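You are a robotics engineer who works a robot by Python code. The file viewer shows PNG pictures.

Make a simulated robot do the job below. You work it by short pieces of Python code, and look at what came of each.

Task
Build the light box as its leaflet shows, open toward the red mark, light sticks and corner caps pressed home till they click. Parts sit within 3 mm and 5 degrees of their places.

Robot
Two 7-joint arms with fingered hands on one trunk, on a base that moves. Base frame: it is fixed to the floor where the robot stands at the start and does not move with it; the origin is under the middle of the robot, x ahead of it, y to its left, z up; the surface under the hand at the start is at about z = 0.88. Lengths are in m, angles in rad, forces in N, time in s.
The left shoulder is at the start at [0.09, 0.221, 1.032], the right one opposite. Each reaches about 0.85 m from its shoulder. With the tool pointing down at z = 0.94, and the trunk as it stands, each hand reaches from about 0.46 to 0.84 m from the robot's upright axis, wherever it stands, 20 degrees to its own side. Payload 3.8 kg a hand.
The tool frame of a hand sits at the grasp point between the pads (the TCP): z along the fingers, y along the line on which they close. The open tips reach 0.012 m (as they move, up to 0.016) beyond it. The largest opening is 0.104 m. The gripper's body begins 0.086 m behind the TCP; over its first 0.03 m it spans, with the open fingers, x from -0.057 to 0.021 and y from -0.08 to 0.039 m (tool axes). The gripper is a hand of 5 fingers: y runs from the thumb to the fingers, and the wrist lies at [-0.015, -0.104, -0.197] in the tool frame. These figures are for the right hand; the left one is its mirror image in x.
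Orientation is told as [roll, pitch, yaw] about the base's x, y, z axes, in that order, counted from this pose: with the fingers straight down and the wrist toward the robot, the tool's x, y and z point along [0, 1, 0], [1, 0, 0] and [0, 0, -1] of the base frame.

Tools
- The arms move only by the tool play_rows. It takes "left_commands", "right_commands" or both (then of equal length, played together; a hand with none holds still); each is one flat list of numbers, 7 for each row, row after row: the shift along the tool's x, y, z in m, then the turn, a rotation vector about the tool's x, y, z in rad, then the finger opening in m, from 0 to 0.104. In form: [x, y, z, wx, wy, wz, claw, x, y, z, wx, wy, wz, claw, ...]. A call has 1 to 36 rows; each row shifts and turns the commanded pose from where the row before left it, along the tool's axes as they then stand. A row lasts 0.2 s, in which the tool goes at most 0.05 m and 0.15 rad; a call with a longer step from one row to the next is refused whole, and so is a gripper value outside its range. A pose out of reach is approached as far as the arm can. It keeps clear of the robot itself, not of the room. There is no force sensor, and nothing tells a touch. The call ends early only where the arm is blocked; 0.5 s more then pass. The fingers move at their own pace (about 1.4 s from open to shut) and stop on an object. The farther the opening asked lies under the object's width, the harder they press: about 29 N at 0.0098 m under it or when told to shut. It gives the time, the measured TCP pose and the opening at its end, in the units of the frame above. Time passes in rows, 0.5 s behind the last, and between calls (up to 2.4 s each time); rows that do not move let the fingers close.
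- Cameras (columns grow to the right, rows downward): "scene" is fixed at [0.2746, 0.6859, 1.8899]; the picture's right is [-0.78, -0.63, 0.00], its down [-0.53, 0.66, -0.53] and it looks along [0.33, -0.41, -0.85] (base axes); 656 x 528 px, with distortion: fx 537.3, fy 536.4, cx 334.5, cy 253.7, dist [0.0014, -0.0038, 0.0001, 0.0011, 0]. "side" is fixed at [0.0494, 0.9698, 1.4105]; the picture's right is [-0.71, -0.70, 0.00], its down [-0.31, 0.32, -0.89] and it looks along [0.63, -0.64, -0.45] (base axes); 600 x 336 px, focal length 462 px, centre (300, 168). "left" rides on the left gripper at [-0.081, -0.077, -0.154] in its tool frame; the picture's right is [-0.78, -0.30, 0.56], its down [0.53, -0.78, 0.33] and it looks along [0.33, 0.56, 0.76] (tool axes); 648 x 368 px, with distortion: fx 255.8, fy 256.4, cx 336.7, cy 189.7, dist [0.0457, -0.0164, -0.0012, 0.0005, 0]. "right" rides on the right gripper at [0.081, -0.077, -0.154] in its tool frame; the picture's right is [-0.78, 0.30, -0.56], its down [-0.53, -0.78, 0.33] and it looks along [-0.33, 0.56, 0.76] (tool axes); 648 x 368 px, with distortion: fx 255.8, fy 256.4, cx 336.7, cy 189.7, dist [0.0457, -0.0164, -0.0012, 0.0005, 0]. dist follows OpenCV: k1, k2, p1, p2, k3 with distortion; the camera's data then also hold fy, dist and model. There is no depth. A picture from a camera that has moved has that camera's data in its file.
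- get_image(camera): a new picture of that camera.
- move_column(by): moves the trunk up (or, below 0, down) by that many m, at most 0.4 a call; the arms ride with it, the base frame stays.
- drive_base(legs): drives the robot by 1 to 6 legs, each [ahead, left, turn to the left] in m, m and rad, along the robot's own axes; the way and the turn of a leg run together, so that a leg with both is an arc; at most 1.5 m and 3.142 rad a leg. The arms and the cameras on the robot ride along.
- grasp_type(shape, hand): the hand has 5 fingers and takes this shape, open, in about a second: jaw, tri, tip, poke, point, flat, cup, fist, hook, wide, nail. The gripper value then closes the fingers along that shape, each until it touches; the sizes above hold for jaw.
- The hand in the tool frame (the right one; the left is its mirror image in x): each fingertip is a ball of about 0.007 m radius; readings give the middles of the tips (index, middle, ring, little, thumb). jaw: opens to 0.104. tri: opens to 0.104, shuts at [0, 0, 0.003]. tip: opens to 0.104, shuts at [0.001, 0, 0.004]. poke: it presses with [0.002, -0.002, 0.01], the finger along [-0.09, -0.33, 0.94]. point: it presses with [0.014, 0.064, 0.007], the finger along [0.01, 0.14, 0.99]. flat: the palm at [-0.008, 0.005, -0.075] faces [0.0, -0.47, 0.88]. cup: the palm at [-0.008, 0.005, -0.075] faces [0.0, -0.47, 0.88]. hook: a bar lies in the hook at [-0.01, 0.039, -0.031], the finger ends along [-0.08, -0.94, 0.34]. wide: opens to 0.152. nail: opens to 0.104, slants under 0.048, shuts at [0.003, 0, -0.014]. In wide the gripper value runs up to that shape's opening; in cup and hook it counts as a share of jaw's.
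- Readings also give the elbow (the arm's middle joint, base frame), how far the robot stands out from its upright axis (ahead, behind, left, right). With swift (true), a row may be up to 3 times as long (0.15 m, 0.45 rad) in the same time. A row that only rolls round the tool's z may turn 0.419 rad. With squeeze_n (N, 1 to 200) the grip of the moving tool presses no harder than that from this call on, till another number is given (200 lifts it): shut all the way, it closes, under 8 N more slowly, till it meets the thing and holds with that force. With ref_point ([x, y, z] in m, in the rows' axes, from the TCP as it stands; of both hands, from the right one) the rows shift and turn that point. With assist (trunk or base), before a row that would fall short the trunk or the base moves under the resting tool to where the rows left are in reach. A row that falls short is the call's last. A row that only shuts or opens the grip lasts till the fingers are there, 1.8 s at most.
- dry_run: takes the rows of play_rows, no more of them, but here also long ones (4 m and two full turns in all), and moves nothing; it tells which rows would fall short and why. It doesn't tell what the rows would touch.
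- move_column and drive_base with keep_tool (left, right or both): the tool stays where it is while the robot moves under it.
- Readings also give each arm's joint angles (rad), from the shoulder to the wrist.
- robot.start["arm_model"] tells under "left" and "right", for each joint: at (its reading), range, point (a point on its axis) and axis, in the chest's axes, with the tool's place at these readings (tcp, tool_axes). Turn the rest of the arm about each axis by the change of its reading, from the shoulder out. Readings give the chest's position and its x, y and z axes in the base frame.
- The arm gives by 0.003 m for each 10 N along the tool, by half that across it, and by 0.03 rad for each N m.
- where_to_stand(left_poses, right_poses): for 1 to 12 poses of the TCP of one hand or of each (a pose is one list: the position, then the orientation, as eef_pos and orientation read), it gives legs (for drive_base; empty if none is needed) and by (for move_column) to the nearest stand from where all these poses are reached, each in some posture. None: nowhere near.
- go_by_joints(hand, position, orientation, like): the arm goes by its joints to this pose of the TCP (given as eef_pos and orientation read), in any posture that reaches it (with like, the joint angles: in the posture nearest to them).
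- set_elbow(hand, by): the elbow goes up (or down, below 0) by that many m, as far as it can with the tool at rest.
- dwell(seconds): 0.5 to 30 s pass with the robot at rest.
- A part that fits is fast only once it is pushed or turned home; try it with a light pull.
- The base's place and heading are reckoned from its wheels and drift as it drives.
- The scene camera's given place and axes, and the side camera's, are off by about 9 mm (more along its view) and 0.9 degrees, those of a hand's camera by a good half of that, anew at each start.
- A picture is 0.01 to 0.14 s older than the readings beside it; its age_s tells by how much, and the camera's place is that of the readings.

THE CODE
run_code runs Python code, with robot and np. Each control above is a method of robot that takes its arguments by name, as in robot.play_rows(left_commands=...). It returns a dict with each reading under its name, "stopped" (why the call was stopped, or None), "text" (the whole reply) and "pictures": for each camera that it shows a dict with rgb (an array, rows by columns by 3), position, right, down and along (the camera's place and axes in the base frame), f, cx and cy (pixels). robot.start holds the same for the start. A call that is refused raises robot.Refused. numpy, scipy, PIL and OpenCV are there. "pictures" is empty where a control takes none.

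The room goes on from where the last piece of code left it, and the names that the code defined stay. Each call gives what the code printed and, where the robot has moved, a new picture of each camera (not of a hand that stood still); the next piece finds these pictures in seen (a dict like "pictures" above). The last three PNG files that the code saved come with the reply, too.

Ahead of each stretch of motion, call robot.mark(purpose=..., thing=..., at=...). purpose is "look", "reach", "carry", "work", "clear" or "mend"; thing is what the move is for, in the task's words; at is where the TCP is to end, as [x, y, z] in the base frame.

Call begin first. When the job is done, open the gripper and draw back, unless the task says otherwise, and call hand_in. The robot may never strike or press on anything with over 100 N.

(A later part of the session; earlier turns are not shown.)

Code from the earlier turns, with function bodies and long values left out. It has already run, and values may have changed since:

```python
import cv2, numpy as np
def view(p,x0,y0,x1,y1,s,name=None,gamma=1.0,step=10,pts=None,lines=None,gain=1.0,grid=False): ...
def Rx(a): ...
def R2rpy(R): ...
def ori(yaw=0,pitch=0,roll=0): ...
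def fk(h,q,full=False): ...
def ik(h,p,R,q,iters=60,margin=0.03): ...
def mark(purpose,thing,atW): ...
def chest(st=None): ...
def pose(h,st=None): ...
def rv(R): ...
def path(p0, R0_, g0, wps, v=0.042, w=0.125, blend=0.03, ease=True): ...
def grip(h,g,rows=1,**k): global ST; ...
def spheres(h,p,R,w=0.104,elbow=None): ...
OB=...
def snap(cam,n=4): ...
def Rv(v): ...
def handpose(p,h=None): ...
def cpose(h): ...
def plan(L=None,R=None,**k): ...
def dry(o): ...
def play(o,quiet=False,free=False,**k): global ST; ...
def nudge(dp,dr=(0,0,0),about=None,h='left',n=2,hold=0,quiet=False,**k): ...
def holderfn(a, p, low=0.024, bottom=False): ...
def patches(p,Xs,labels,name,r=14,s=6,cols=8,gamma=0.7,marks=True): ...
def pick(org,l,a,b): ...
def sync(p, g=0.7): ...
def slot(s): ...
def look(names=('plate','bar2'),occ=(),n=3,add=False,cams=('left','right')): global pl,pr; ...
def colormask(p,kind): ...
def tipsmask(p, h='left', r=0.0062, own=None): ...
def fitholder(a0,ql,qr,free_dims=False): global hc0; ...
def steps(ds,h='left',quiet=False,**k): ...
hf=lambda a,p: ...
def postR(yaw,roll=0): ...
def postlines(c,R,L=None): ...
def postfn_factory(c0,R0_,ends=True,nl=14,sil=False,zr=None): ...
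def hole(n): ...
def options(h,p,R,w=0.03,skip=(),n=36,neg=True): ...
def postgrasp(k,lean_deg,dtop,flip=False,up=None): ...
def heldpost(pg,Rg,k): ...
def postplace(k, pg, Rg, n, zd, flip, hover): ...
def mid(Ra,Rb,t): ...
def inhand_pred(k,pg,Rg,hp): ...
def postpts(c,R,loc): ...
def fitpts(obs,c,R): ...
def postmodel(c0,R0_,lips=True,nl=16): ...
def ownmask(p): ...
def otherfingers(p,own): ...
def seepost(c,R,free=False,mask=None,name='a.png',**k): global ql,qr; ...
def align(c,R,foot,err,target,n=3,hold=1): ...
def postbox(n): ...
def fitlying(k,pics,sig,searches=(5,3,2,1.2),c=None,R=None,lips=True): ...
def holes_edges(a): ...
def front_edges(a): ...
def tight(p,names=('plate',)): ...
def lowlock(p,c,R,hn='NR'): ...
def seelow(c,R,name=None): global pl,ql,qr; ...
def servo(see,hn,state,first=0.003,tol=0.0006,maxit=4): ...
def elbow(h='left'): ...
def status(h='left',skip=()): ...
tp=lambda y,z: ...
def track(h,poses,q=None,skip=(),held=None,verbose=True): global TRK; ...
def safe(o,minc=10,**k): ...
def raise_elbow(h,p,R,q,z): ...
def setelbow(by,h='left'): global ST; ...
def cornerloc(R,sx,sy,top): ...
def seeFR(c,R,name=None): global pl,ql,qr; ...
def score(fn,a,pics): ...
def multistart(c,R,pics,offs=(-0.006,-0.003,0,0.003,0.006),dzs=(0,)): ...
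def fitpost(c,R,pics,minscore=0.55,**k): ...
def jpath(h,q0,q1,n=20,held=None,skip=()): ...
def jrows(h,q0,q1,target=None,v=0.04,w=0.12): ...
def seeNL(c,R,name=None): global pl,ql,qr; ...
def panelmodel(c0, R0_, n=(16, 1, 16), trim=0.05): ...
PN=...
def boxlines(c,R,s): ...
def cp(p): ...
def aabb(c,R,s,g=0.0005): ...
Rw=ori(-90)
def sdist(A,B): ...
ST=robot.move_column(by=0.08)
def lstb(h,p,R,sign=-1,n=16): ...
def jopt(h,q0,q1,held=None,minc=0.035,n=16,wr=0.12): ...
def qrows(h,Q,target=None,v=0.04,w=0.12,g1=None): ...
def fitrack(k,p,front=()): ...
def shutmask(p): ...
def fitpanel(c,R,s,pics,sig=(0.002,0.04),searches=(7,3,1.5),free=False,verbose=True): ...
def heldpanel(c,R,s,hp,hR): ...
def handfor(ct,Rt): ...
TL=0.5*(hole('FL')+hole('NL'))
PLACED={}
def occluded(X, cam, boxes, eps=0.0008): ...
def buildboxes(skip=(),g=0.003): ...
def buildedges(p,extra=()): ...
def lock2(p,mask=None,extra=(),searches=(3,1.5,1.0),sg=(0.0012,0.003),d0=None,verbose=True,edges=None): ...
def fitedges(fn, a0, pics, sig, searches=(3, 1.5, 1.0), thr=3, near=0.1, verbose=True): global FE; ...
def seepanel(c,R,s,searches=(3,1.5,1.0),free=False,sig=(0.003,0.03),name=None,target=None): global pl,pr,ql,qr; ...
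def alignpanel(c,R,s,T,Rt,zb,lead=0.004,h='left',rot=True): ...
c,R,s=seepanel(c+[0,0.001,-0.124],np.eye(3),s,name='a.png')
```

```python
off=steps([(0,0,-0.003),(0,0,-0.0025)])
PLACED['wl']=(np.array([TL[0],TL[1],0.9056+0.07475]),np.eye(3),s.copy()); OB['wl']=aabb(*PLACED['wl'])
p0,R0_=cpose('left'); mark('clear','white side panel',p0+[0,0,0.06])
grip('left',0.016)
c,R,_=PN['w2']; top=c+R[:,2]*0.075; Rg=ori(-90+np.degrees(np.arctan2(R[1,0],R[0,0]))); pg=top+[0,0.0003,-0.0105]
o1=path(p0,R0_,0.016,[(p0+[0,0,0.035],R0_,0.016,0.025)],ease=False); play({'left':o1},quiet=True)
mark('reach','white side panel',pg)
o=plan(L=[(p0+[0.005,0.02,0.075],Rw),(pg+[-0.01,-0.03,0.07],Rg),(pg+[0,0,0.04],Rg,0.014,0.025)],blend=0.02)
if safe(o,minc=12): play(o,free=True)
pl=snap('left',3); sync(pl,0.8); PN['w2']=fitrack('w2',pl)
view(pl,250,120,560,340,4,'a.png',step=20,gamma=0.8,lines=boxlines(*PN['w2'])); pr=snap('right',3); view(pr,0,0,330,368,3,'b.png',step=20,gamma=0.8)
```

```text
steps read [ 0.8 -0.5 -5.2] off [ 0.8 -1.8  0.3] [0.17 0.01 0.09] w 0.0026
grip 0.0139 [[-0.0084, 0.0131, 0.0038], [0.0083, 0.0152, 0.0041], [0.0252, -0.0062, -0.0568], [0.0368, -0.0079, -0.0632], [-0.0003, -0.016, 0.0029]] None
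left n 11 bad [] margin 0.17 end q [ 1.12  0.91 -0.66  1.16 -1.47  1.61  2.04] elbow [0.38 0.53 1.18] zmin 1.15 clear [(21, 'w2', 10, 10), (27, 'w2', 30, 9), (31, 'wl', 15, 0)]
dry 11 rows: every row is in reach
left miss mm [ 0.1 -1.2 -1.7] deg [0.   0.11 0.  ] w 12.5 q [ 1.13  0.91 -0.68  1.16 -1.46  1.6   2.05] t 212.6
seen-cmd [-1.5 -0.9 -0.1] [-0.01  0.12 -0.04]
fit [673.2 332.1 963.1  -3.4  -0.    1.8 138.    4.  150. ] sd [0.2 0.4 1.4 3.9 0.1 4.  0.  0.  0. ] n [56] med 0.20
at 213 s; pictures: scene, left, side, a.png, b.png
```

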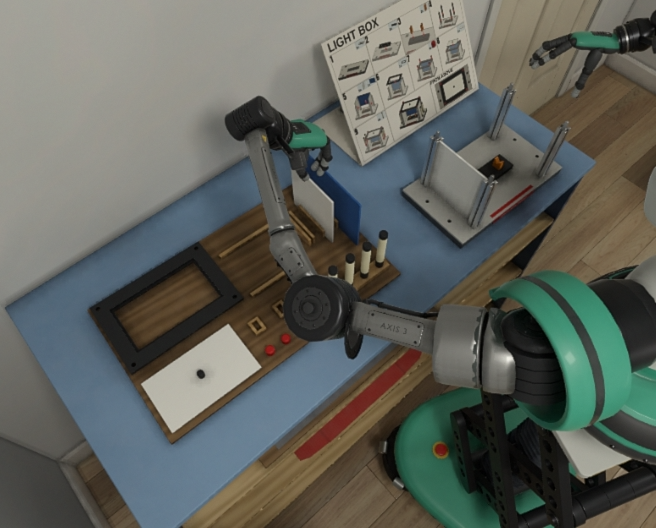

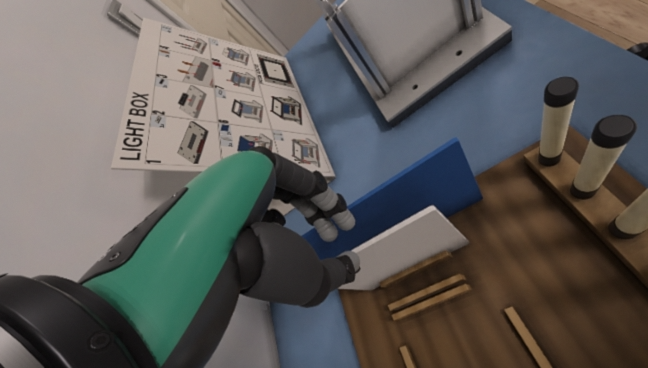

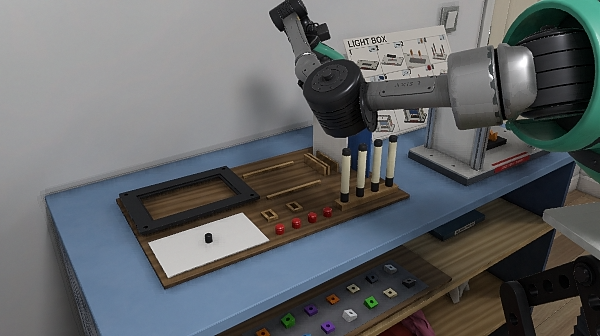

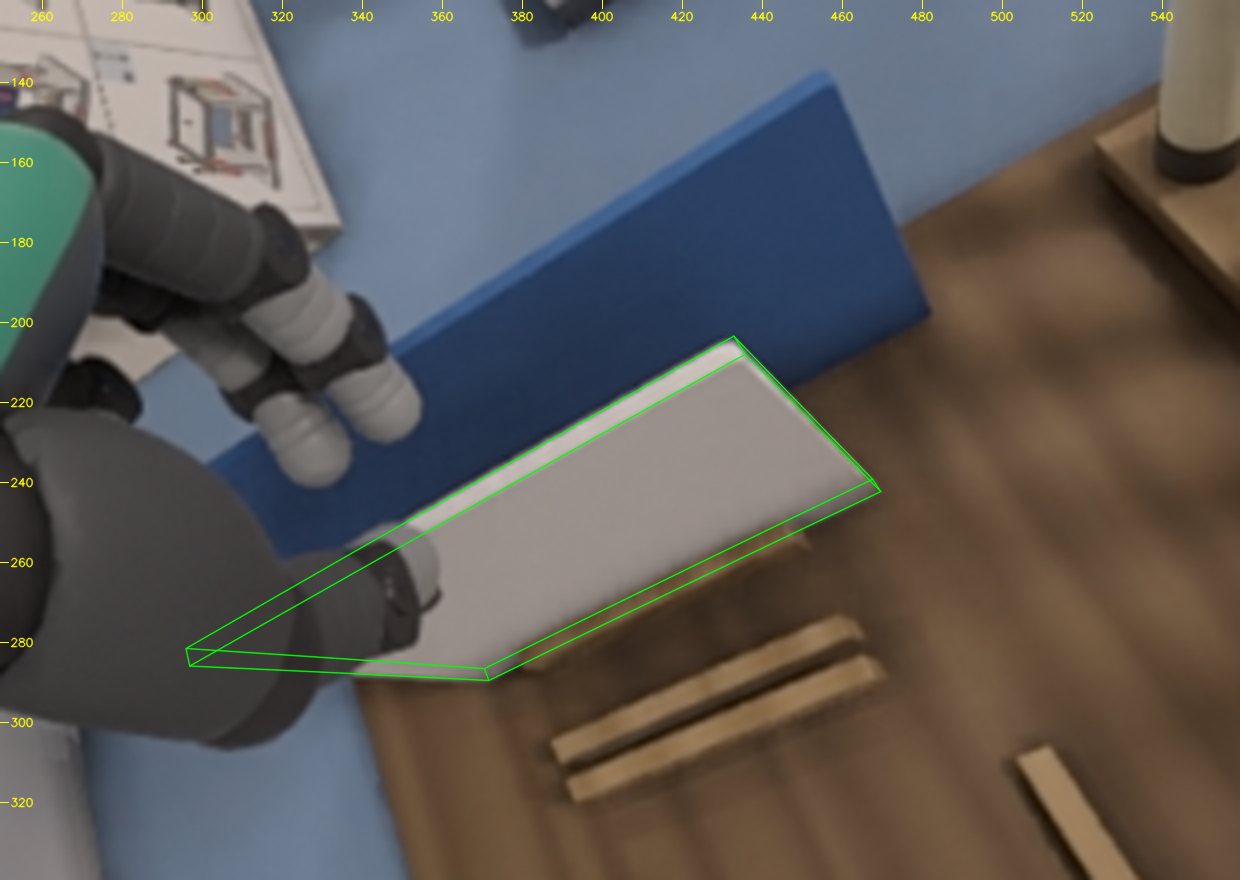

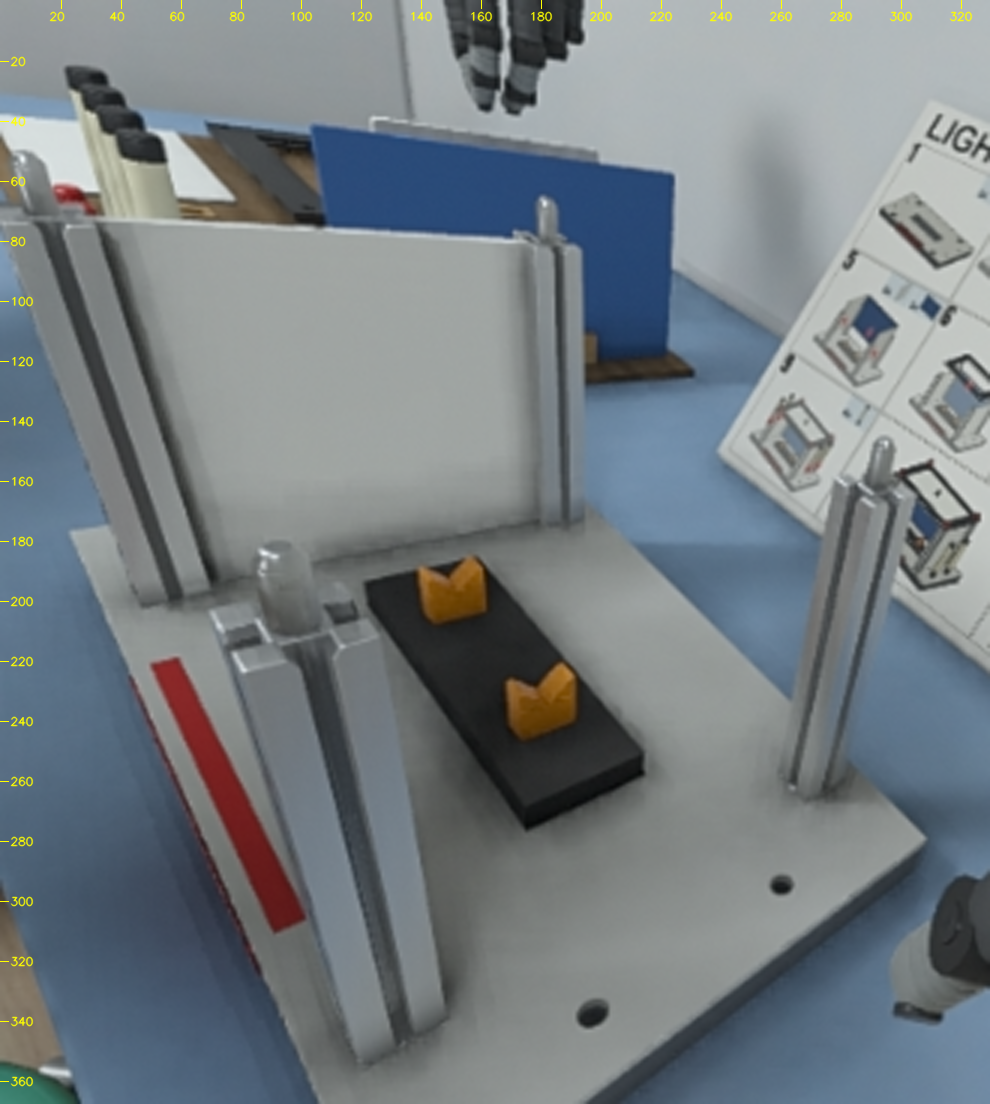

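```python
c,R,_=PN['w2']; top=c+R[:,2]*0.075; Rg=ori(-90+np.degrees(np.arctan2(R[1,0],R[0,0]))); pg=top+[0.0005,0.0006,-0.012]; OB['w2']=aabb(*PN['w2'])
o=plan(L=[(pg+[0,0,0.025],Rg,0.014,0.02),(pg,Rg,0.014,0.015)])
if safe(o,minc=1):
    play(o); pl=snap('left',3); PN['w2']=fitrack('w2',pl); hg=handpose(pl); print(np.round((np.array(ST['left_fingertips'])@hg[1].T+hg[0])*1000,1))
    if abs(hg[0][1]-PN['w2'][0][1])<0.003:
        grip('left',0.0,squeeze_n=12)
        mark('carry','white side panel',(0.514,-0.163,1.045))
        steps([(0,0,0.006),(0,0,0.012),(0,0.001,0.02),(0,0.003,0.03),(0,0.001,0.04),(0,0,0.04),(0,0,0.024)])
        pl=snap('left',3); hp,hR=handpose(pl); M=hR@hg[1].T; c=hp+M@(PN['w2'][0]-hg[0]); R=M@PN['w2'][1]
        pl['mask']=shutmask(pl); g=hp-[0,0,0.003]; dR=Rx(0.035)
        c,R,s=fitpanel(g+dR@(c-g),dR@R,s,[pl],searches=(4,2,1.2)); print(np.degrees(rv(R)))
        view(pl,250,120,560,340,4,'a.png',step=20,gamma=0.8,lines=boxlines(c,R,s))
```

```text
left n 4 bad [] margin 0.42 end q [ 1.05  0.91 -0.68  1.15 -1.47  1.54  2.  ] elbow [0.38 0.53 1.16] zmin 1.16 clear [(3, 'blue', 14, 3), (3, 'w2', 10, 1), (3, 'w2', 10, 2)]
dry 4 rows: every row is in reach
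left miss mm [ 0.  -1.2 -0.5] deg [ 0.12  0.11 -0.1 ] w 12.5 q [ 1.06  0.91 -0.69  1.15 -1.46  1.54  2.  ] t 213.8
fit [674.4 332.  962.9  -1.6  -0.   -1.1 138.    4.  150. ] sd [0.2 0.7 1.5 4.2 0.2 4.4 0.  0.  0. ] n [54] med 0.22
[[ 665.9  318.1 1022.3]
 [ 682.1  318.8 1022.3]
 [ 698.5  339.9 1082.2]
 [ 710.3  340.1 1088.1]
 [ 674.   347.4 1023.6]]
grip 0.0002 [[-0.0085, 0.0068, 0.0046], [0.0093, 0.0076, 0.0035], [0.0239, -0.0067, -0.061], [0.0363, -0.0078, -0.0672], [0.0003, -0.0069, 0.0032]] None
steps read [ -0.5   6.3 173. ] off [-0.3  0.3  0.5] [ 0.12  0.11 -0.1 ] w 0.0002
fit [ 674.   341.2 1135.4   -6.    -2.5  -10.6  138.5    4.   149.5] sd [0.2 0.5 1.4 2.7 3.  3.3 0.  0.  0. ] n [87] med 0.10
[ 1.3695 -0.0292 -0.8403]
at 217 s; pictures: scene, left, side, a.png
```

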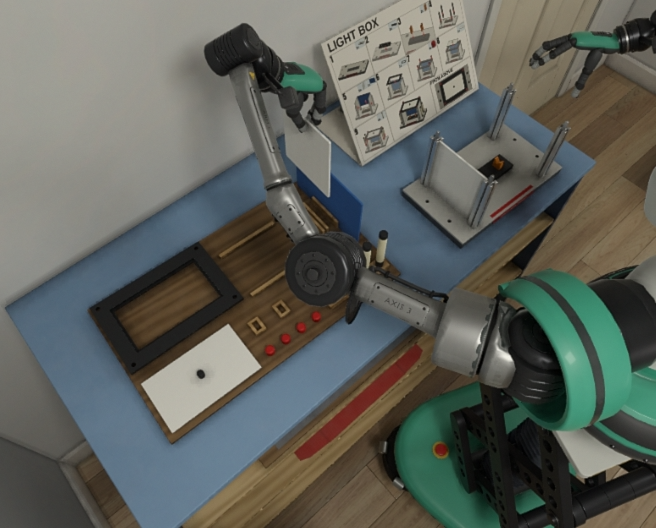

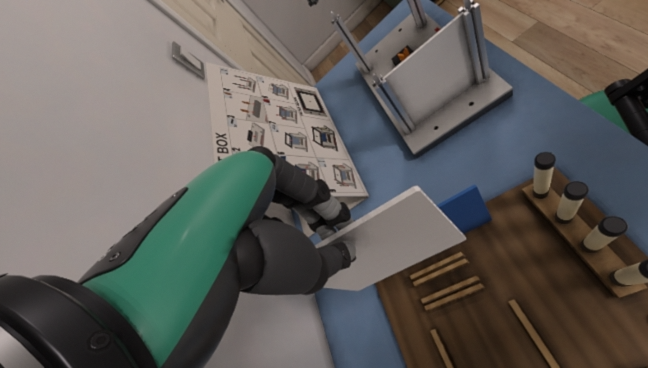

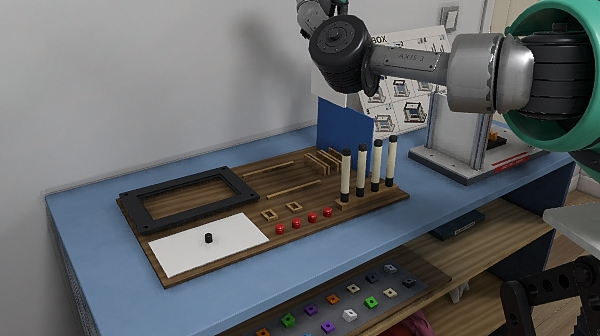

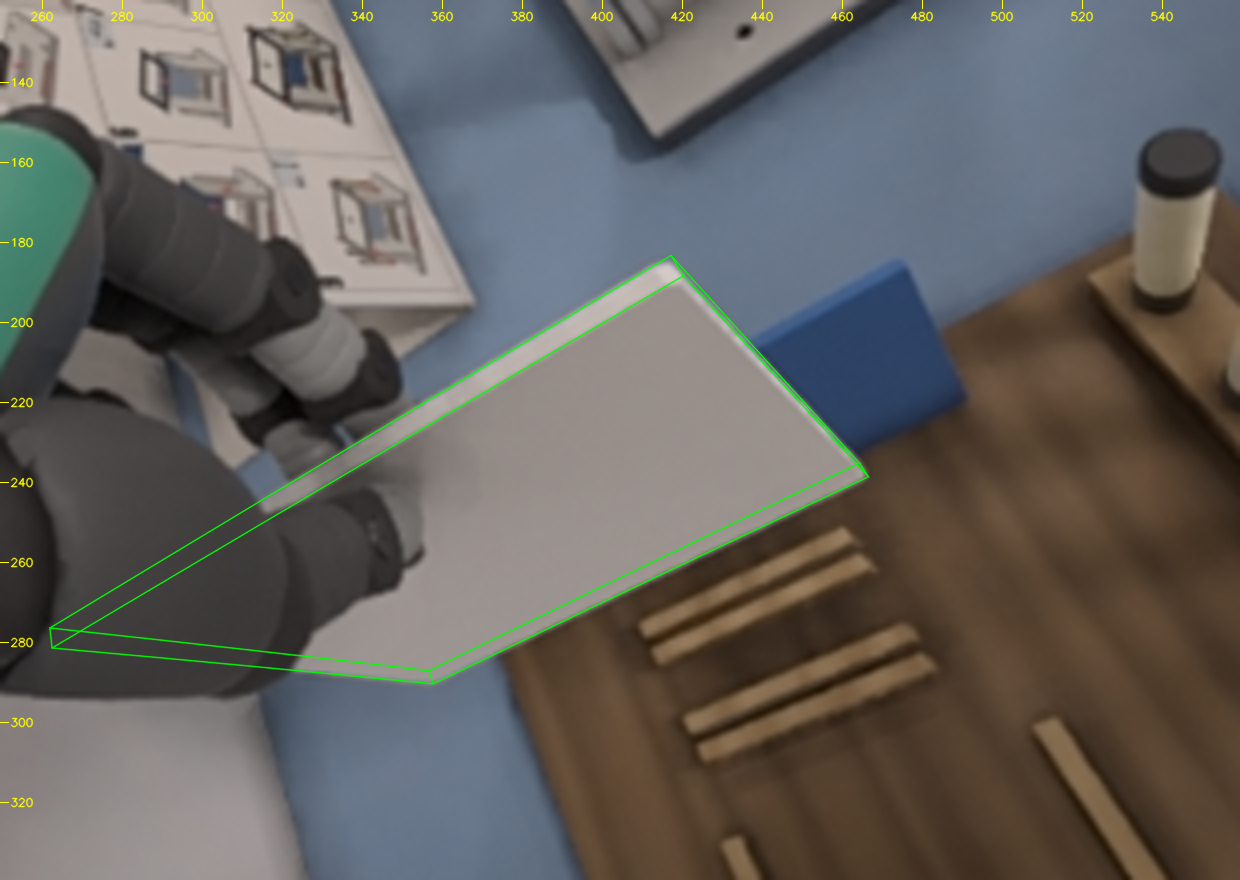

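```python
INH=(hR.T@(c-hp),hR.T@R); H=heldpanel(c,R,s,hp,hR); del OB['w2']
TR=0.5*(hole('FR')+hole('NR'))
pt,Rt=handfor(np.array([TR[0]-0.001,TR[1],1.082+0.075]),Rx(-0.017)); print(pt,np.degrees(R2rpy(Rt)))
p0,R0_=cpose('left')
o=plan(L=[((0.60,0.24,1.228),mid(R0_,Rt,0.5)),((0.525,0.08,1.232),Rt),(pt+[0,0.04,0.004],Rt),(pt,Rt,None,0.02)],blend=0.03)
if safe(o,held=H,minc=5):
    play(o,free=True); status()
    hp,hR=pose('left'); c=hp+hR@INH[0]; R=hR@INH[1]; g=hp-[0,0,0.003]; dR=Rx(0.017)
    c,R,s=seepanel(g+dR@(c-g),dR@R,s,searches=(5,3,1.5,1),name='a.png')
```

```text
[ 0.5123 -0.1612  1.2204] [ -0.2697  -2.3841 -89.4945]
left n 16 bad [] margin 0.08 end q [ 1.7  -0.18 -0.97  0.7  -1.72  1.36  2.76] elbow [0.38 0.22 1.29] zmin 1.22 clear [(7, 'pFR', 24, 15, 'held'), (8, 'pFR', 24, 14, 'held'), (18, 'pFR', 24, 13, 'held')]
dry 16 rows: every row is in reach
left miss mm [0.9 1.1 2.3] deg [-0.14 -0.04  0.02] w 0.2 q [ 1.74 -0.16 -1.06  0.69 -1.62  1.33  2.76] t 221.1
elbow [0.378 0.221 1.296] q [ 1.74 -0.16 -1.06  0.69 -1.62  1.33  2.76] clear [(143, 'pFR', 20), (148, 'pNR', 10), (190, 'pNL', 37), (214, 'wl', 37)]
left lock n 110 / 252 med 0.11 d [-1.4 -0.7  0.5  0.2 -3.5 -0.3]
right lock n 232 / 276 med 0.10 d [-0.1 -0.7 -0.7  0.6 -2.8 -1.2]
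fit [ 513.  -161.8 1159.1   -9.9   27.3   -6.7  138.5    4.   149.5] sd [0.  0.  0.1 1.  0.8 1.1 0.  0.  0. ] n [94, 61] med [0.11, 0.13]
bottom corners [ 441.7 -162.3 1086.2] [ 580.2 -163.2 1082.6] rot [-0.7   1.52 -0.36] in hand [ 0.4 -1.  63.3] [ 0.3 -1.6  0.2]
at 221 s; pictures: scene, left, side, a.png
```

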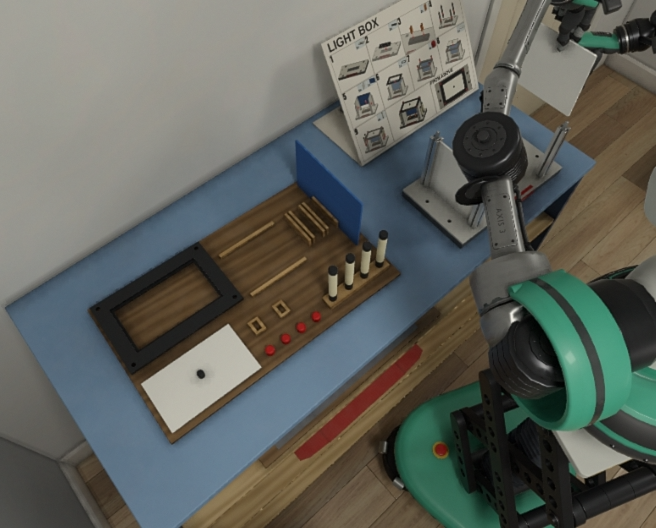

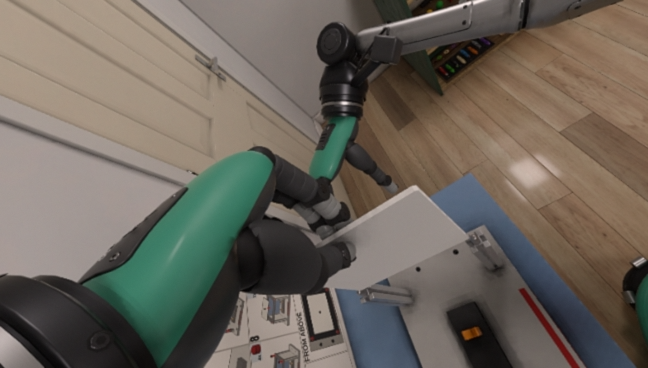

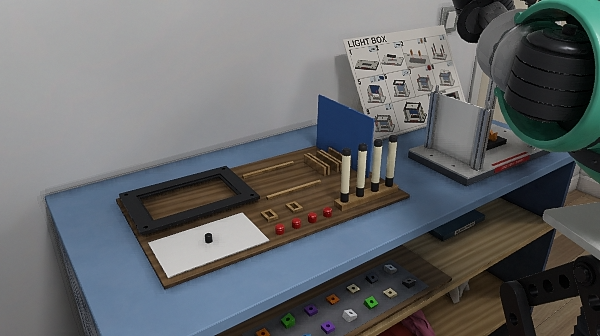

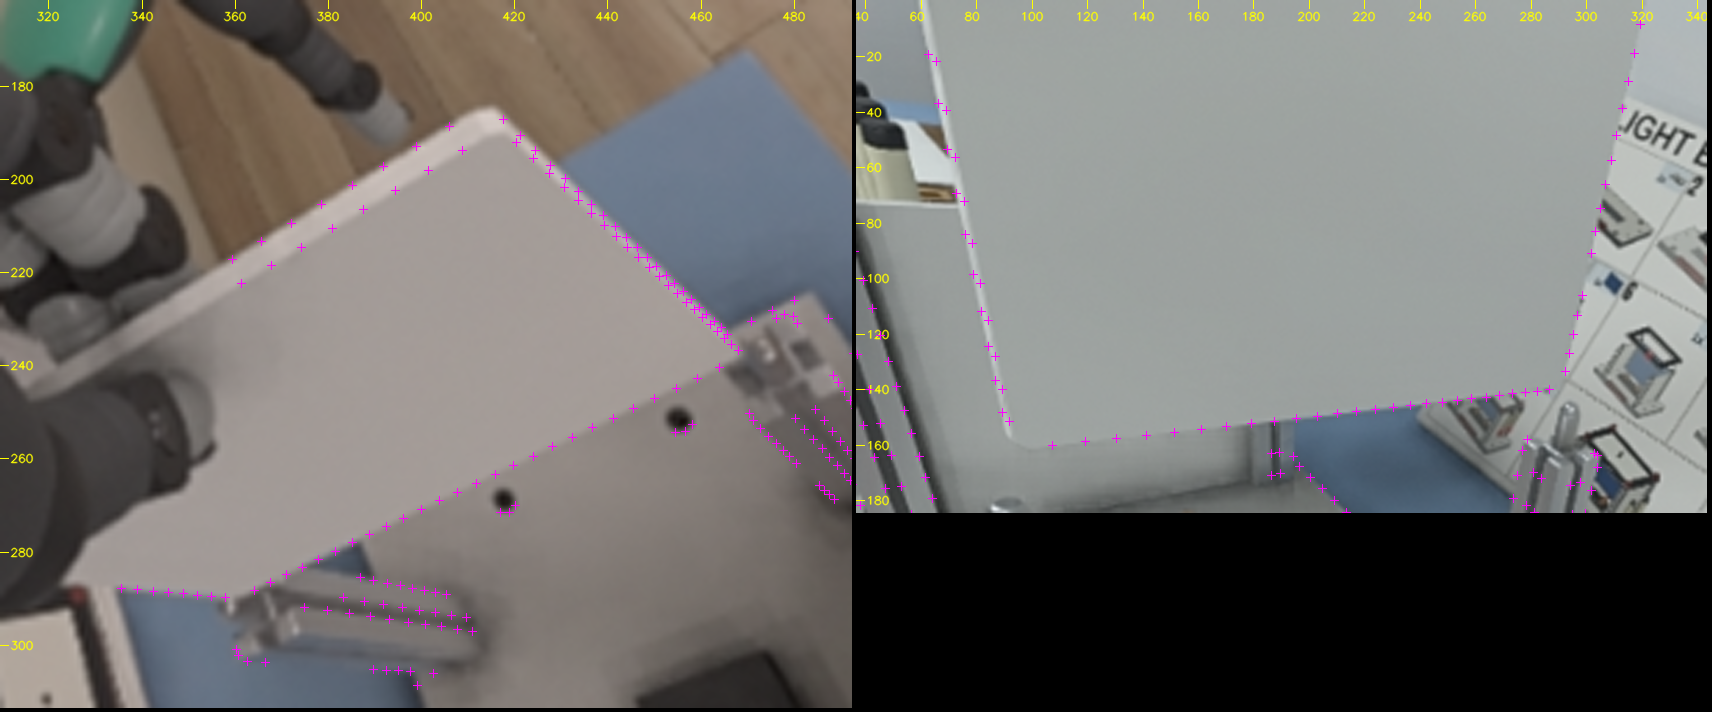

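```python
c,R=alignpanel(c,R,s,TR,np.eye(3),1.078)
c,R,s=seepanel(c,R,s)
b=c-R[:,2]*s[2]/2
if abs(b[0]-TR[0])<0.002 and abs(b[1]-TR[1])<0.003:
    c,R=alignpanel(c,R,s,TR,np.eye(3),1.0585,lead=0.002,rot=np.linalg.norm(rv(R))>0.007)
    c,R,s=seepanel(c,R,s,name='a.png')
```

```text
left miss mm [1.2 0.5 2.6] deg [-0.27 -0.22 -0.06] w 0.2 q [ 1.73 -0.15 -1.09  0.73 -1.64  1.31  2.78] t 221.9
left lock n 107 / 241 med 0.14 d [-0.2 -0.4 -0.5 -0.2 -0.5 -0.9]
right lock n 229 / 269 med 0.11 d [-0.1 -0.7 -0.5  0.5 -3.  -1.3]
fit [ 513.5 -162.9 1153.3   -5.    -4.4   -2.6  138.5    4.   149.5] sd [0.  0.1 0.1 1.  0.9 1.1 0.  0.  0. ] n [93, 56] med [0.17, 0.25]
bottom corners [ 444.6 -163.1 1078.3] [ 583.1 -163.5 1078.9] rot [-0.28 -0.25 -0.15] in hand [ 0.2 -0.9 63.4] [ 0.3 -1.5  0.3]
left miss mm [ 0.6 -0.8 -0.2] deg [-0.16 -0.07 -0.28] w 0.2 q [ 1.74 -0.12 -1.23  0.76 -1.52  1.24  2.79] t 222.9
left lock n 97 / 237 med 0.21 d [-0.9  0.3  0.4 -2.7  0.2 -0.2]
right lock n 217 / 251 med 0.11 d [ 0.1 -0.6 -0.5  0.5 -2.7 -1.1]
fit [ 513.9 -163.8 1132.8   -2.6  -10.9    6.7  138.5    4.   149.5] sd [0.  0.1 0.1 1.1 1.  1.2 0.  0.  0. ] n [94, 66] med [0.27, 0.3]
bottom corners [ 445.5 -164.5 1057.3] [ 584.  -163.5 1058.8] rot [-0.15 -0.63  0.38] in hand [ 0.4 -1.  62.5] [ 0.2 -0.7 -0.2]
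at 223 s; pictures: scene, left, side, a.png
```

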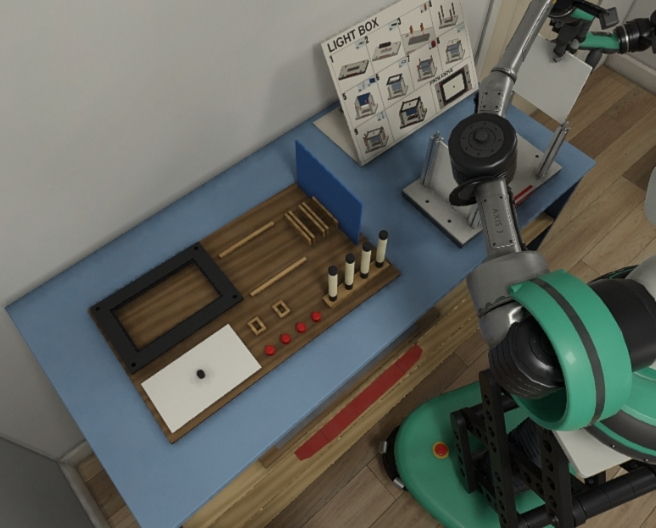

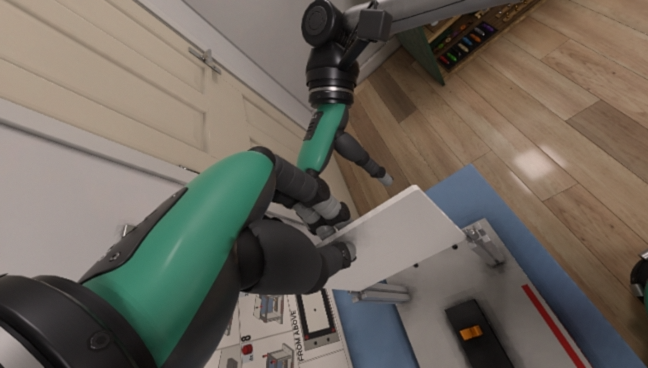

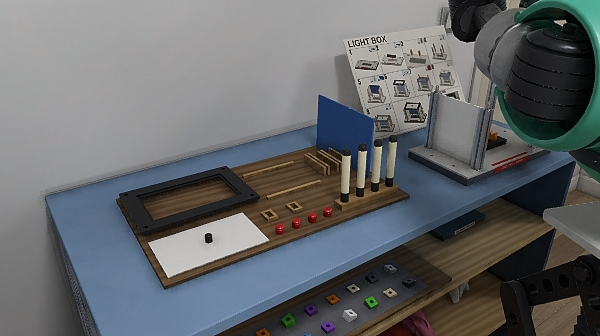

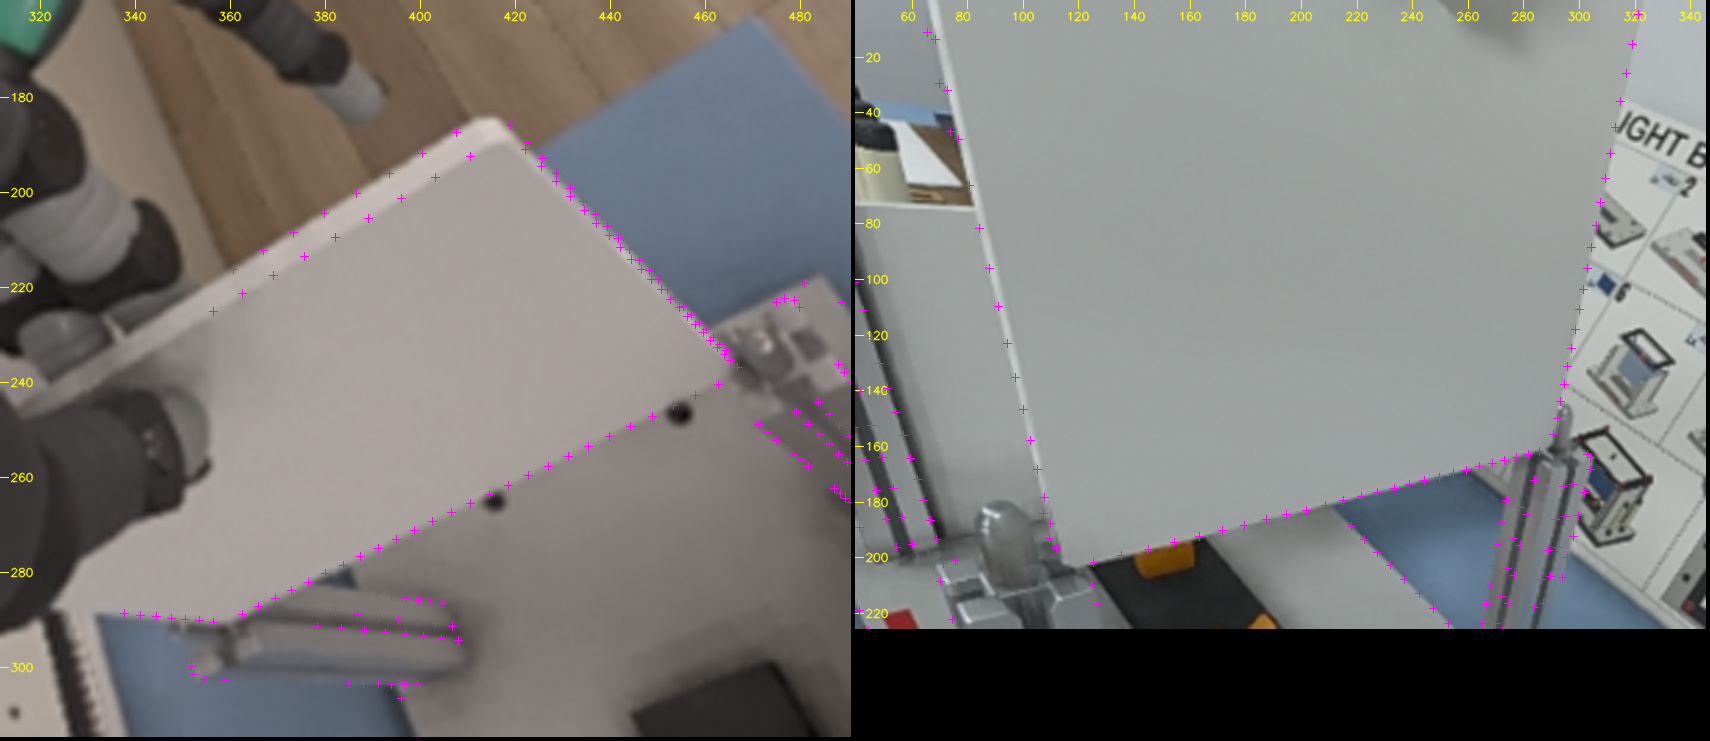

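```python
b=c-R[:,2]*s[2]/2; e=np.radians([0.1,0.45,-0.25]); d=np.array([-0.0006,0.0008,0]); p0,R0_=cpose('left')
p1=b+d+Rv(e)@(p0-b); R1=Rv(e)@R0_
play({'left':[(p1+[0,0,-z],R1,0.0) for z in (0.0005,0.003,0.006,0.011,0.017,0.024)]})
c,R,s=seepanel(b+d+Rv(e)@(c-b)+[0,0,-0.024],Rv(e)@R,s,name='a.png'); status(); print(sdist(spheres('left',*pose('left'),0.004),spheres('right',*pose('right'))))
```

```text
left miss mm [-0.4 -0.3  1.4] deg [ 0.02 -0.05  0.02] w 0.2 q [ 1.78 -0.08 -1.43  0.8  -1.34  1.14  2.79] t 224.8
left lock n 94 / 232 med 0.15 d [-0.8 -0.5  0.1 -0.6 -2.8  1.3]
right lock n 211 / 242 med 0.11 d [-0.  -0.6 -0.4  0.3 -2.8 -1.3]
fit [ 514.3 -163.1 1109.3    1.5    1.2    3.5  138.5    4.   149.5] sd [0.  0.1 0.1 0.9 0.8 1.  0.  0.  0. ] n [84, 80] med [0.12, 0.18]
bottom corners [ 445.2 -163.5 1034.4] [ 583.7 -162.7 1034.7] rot [ 0.04 -0.11  0.33] in hand [ 1.2 -1.  62.7] [-0.1 -0.8 -0.1]
elbow [0.388 0.24  1.3  ] q [ 1.78 -0.08 -1.43  0.8  -1.34  1.14  2.79] clear [(96, 'pFR', 20), (101, 'pNR', 10), (201, 'pNL', 37), (218, 'st4', 37)]
(90, np.int64(20), np.int64(8))
at 225 s; pictures: scene, left, side, a.png
```

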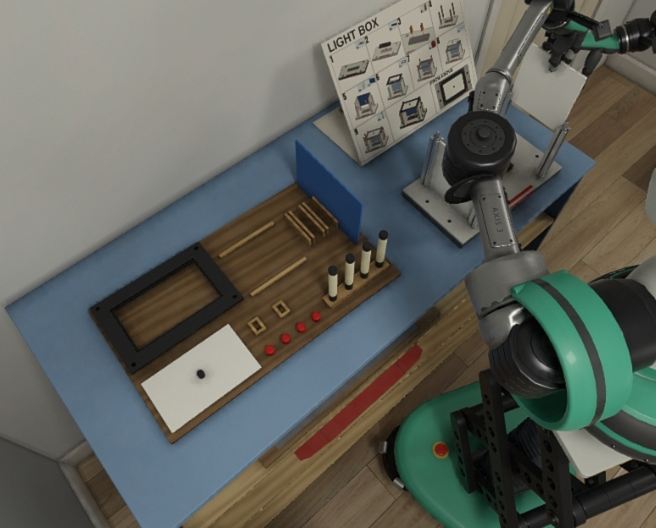

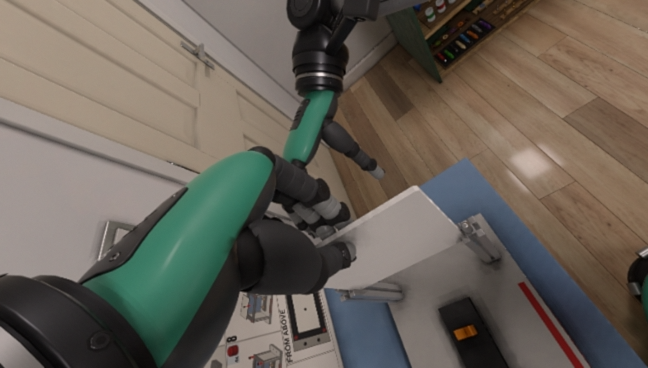

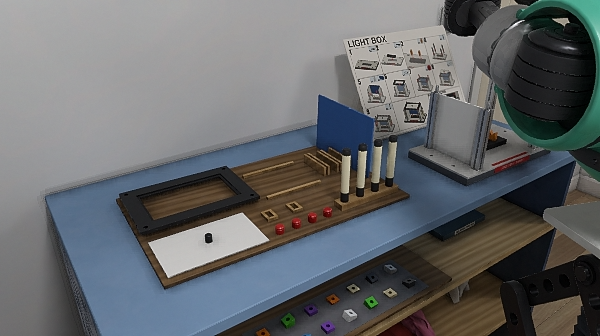

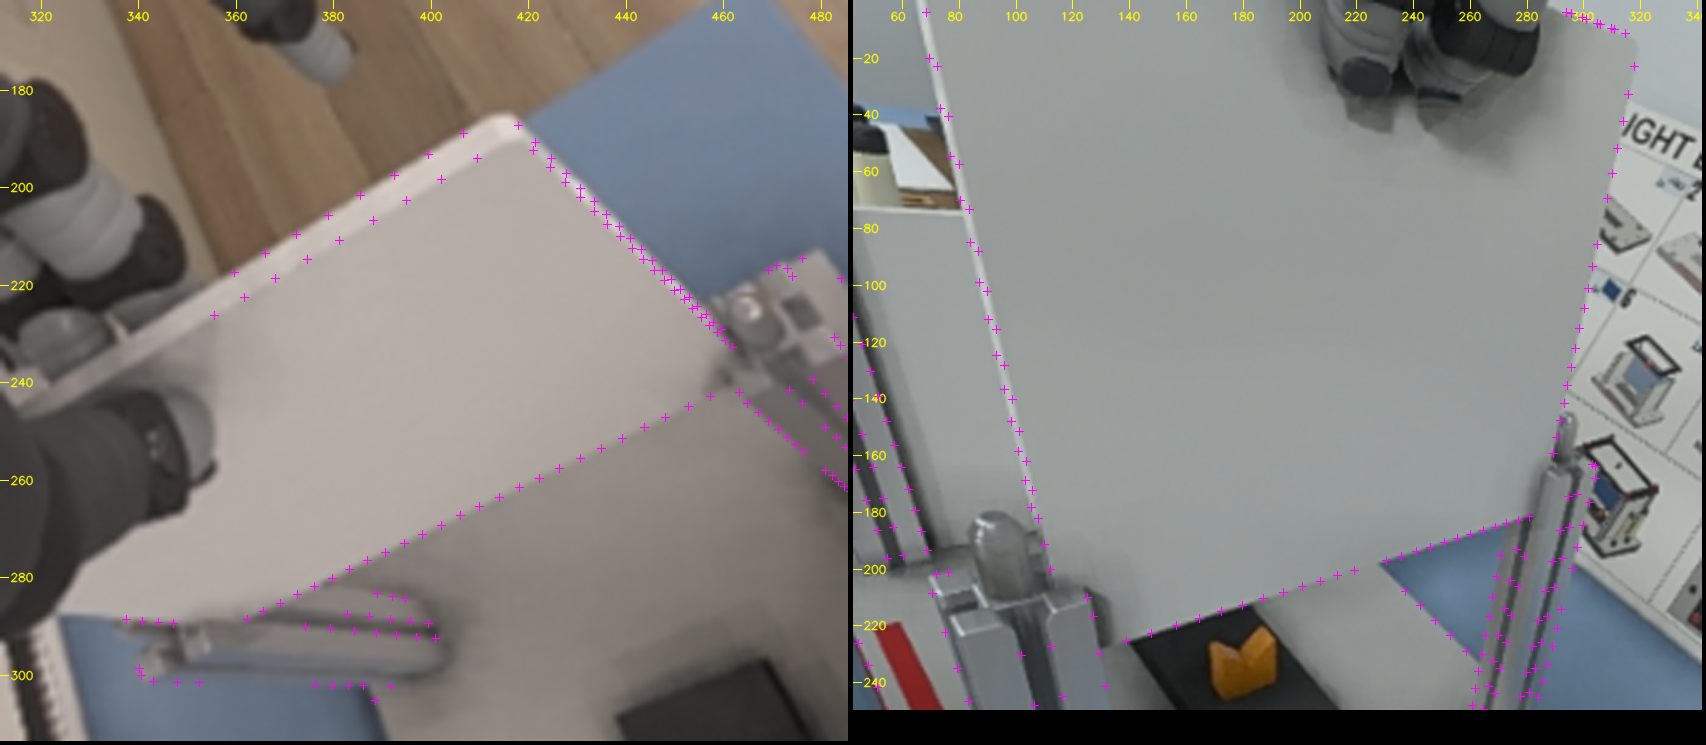

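```python
steps([(-0.0002,0,-0.012),(0,0,-0.02),(0,0,-0.025),(0,0,-0.025),(0,0,-0.02),(0,0,-0.014),(0,0,-0.008),(0,0,-0.003),(0,0,-0.002)])
c,R,s=seepanel(c+[0,0,-0.129],np.eye(3),s,name='a.png'); status(); print(sdist(spheres('left',*pose('left'),0.016),spheres('right',*pose('right'))))
```

```text
steps read [  -0.7    0.  -128.3] off [-0.9 -0.3  2.1] [ 0.02 -0.05  0.02] w 0.0002
left lock n 67 / 212 med 0.18 d [ 0.6  0.5 -0.2 -6.2 -1.  -0.9]
right lock n 192 / 259 med 0.14 d [-0.1  0.4  0.2 -2.2 -2.8 -1.7]
fit [ 514.3 -163.3  981.     1.3  -24.5   10.8  138.5    4.   149.5] sd [3.  0.1 0.1 0.7 2.2 1.6 0.  0.  0. ] n [40, 46] med [0.11, 0.38]
bottom corners [ 446.9 -164.   904.6] [ 585.3 -162.5  908. ] rot [ 0.07 -1.4   0.62] in hand [ 1.8 -0.8 63. ] [ 0.2  0.5 -0.4]
elbow [0.397 0.249 1.246] q [ 1.59 -0.03 -1.57  0.91 -1.38  0.91  2.78] clear [(18, 'pFR', 24), (45, 'pNR', 9), (108, 'h2', 30), (118, 'bar', 30)]
(33, np.int64(23), np.int64(10))
at 227 s; pictures: scene, left, side, a.png
```

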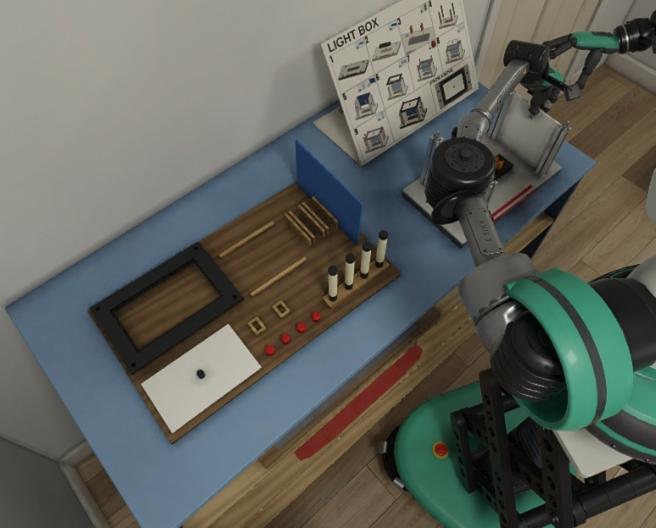

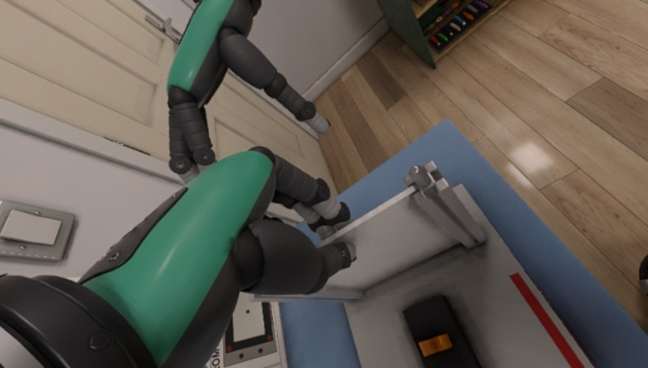

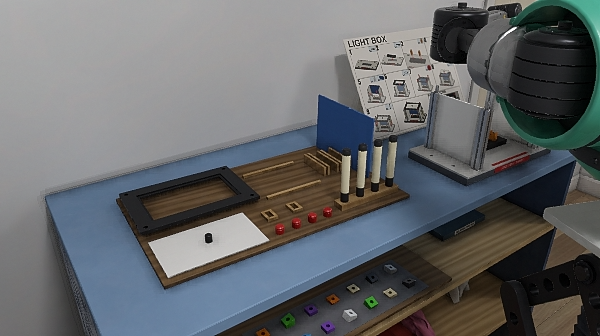

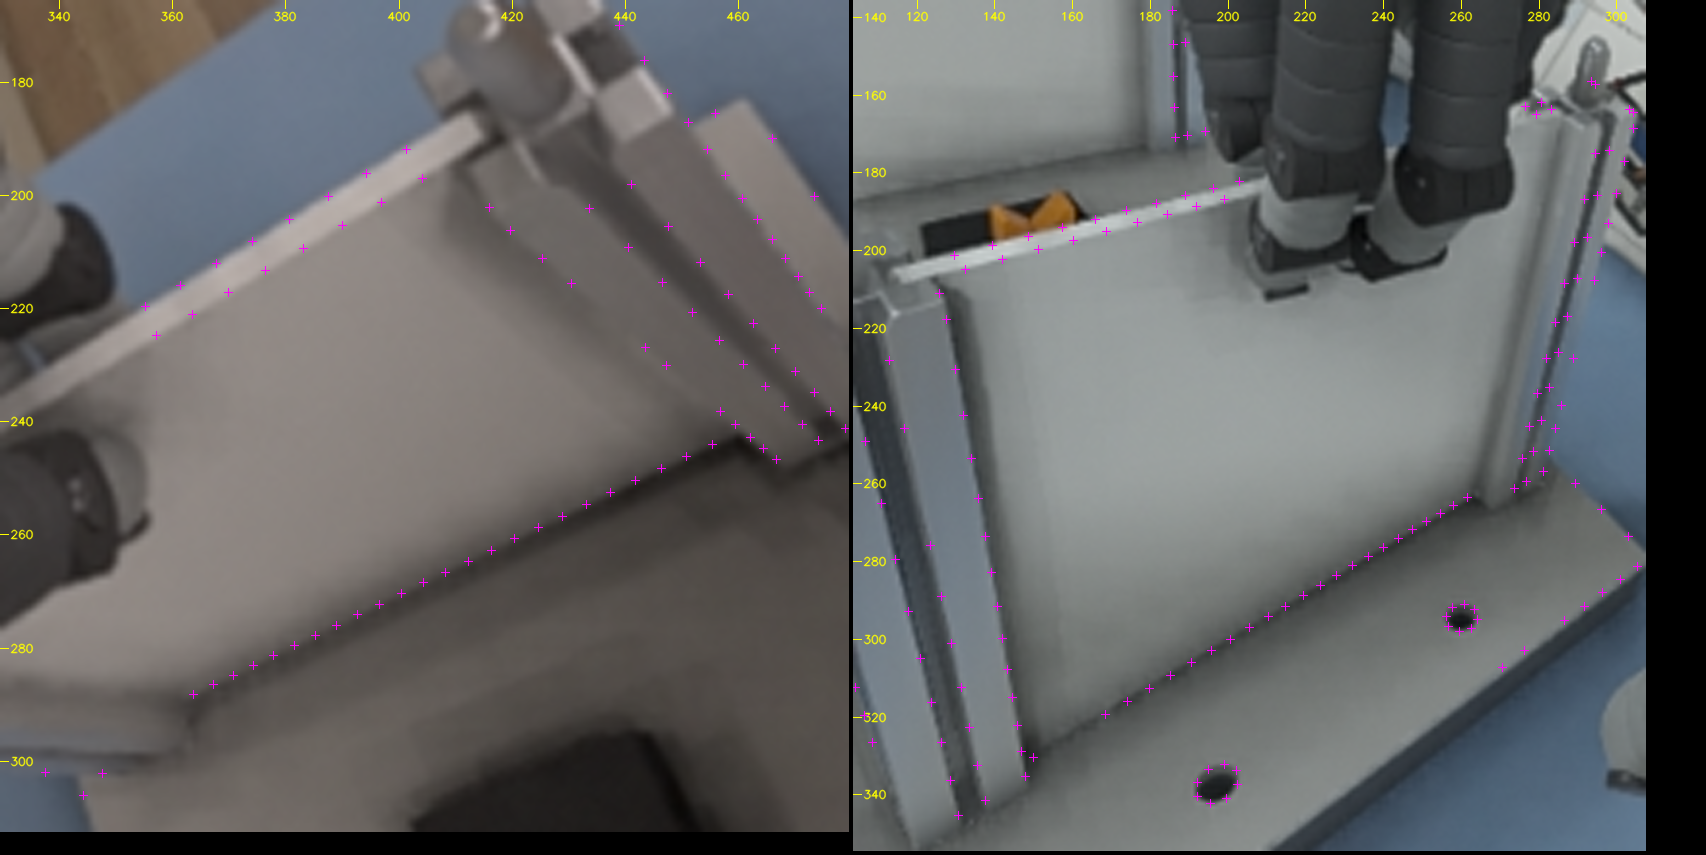

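```python
PLACED['wr']=(np.array([TR[0],TR[1],0.9056+0.07475]),np.eye(3),s.copy()); OB['wr']=aabb(*PLACED['wr'])
SR=spheres('right',*pose('right')); lo=(SR[:,:3]-SR[:,3:]).min(0); hi=(SR[:,:3]+SR[:,3:]).max(0); print(lo,hi)
p0,R0_=cpose('left'); pup=p0+[0,0.003,0.06]
q0=track('left',path(p0,R0_,0.016,[(pup,R0_)]),skip=('wr',))
c,R,_=PN['blue']; top=c+R[:,2]*0.075; Rg=ori(-90.2); pg=top+[0.0005,0.0006,-0.014]; pre=pg+[0,0,0.07]
pc,Rc=chest()
q1,e=ik('left',Rc.T@(pre-pc),Rc.T@Rg,np.array([1.5,1.0,-1.4,1.15,2.1,-1.35,-1.2])); print(np.round(q1,2),e)
def corridor(h,qa,qb,n=20):
    pc,Rc=chest(); P=np.array([Rc@fk(h,qa+(qb-qa)*t,True)[0]+pc for t in np.linspace(0,1,n+1)]); d=P[-1]-P[0]; t=np.clip((P-P[0])@d/(d@d),0,1)
    return np.linalg.norm(P-P[0]-np.outer(t,d),axis=1).max(), min(P[0,2],P[-1,2])-P[:,2].min()
OB['rh']=(lo[0],hi[0],lo[1],-0.225,lo[2],hi[2])
print('direct',corridor('left',q0,q1)); o=jpath('left',q0,q1)
Q=jopt('left',q0,q1,minc=0.045)
for t in np.linspace(0,1,11):
    q=Q(t); f=fk('left',q,True); print(round(t,1),np.round(q,2),np.round(Rc@f[0]+pc,3),np.round((Rc@f[1])[:,2],2),np.round(corridor('left',q,q1),2) if t<1 else '')
```

```text
[ 0.3915 -0.4863  1.0253] [ 0.6226 -0.2246  1.2293]
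left n 2 bad [] margin 0.20 end q [ 1.68 -0.02 -1.53  0.92 -1.35  1.    2.81] elbow [0.4  0.25 1.27] zmin 1.26 clear [(47, 'pNR', 10, 0), (52, 'pNR', 10, 1)]
[ 1.58  0.98 -1.4   1.16  2.06 -1.38 -1.08] 3.193441390236349e-05
direct (np.float64(0.2874322760570284), np.float64(0.007172914110902484))
[(17, 'rh', 18, np.float64(0.05)), (17, 'rh', 18, np.float64(0.1)), (23, 'rh', 18, np.float64(0.15))]
0.0 [ 1.68 -0.02 -1.53  0.92 -1.35  1.    2.81] [ 0.513 -0.16   1.102] [ 0.01 -0.02 -1.  ] [0.29 0.01]
0.1 [ 1.82  0.11 -1.8   0.86 -0.79  0.8   2.38] [ 0.591 -0.128  1.136] [ 0.06 -0.22 -0.97] [0.25 0.01]
0.2 [ 1.86  0.24 -1.91  0.89 -0.35  0.62  1.96] [ 0.65  -0.103  1.176] [ 0.16 -0.46 -0.88] [0.22 0.01]
0.3 [ 1.83  0.38 -1.89  0.99  0.01  0.45  1.56] [ 0.69  -0.078  1.201] [ 0.28 -0.62 -0.74] [0.19 0.01]
0.4 [ 1.76  0.51 -1.79  1.13  0.3   0.27  1.17] [ 0.718 -0.048  1.21 ] [ 0.41 -0.66 -0.62] [0.15 0.01]
0.5 [ 1.65  0.64 -1.64  1.28  0.55  0.08  0.78] [ 0.738 -0.01   1.209] [ 0.54 -0.61 -0.58] [0.12 0.01]
0.6 [ 1.55  0.75 -1.48  1.41  0.79 -0.13  0.4 ] [0.753 0.04  1.198] [ 0.62 -0.49 -0.62] [0.09 0.01]
0.7 [ 1.47  0.84 -1.34  1.49  1.03 -0.37  0.03] [0.759 0.099 1.174] [ 0.62 -0.31 -0.72] [0.06 0.01]
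0.8 [ 1.43  0.92 -1.25  1.49  1.31 -0.65 -0.34] [0.751 0.164 1.136] [ 0.52 -0.13 -0.84] [0.03 0.01]
0.9 [ 1.46  0.97 -1.26  1.39  1.65 -0.99 -0.71] [0.721 0.23  1.097] [ 0.3   0.   -0.95] [0.01 0.01]
1.0 [ 1.58  0.98 -1.4   1.16  2.06 -1.38 -1.08] [0.674 0.296 1.094] [ 0. -0. -1.]
at 227 s; pictures: none, as the robot has not moved
```

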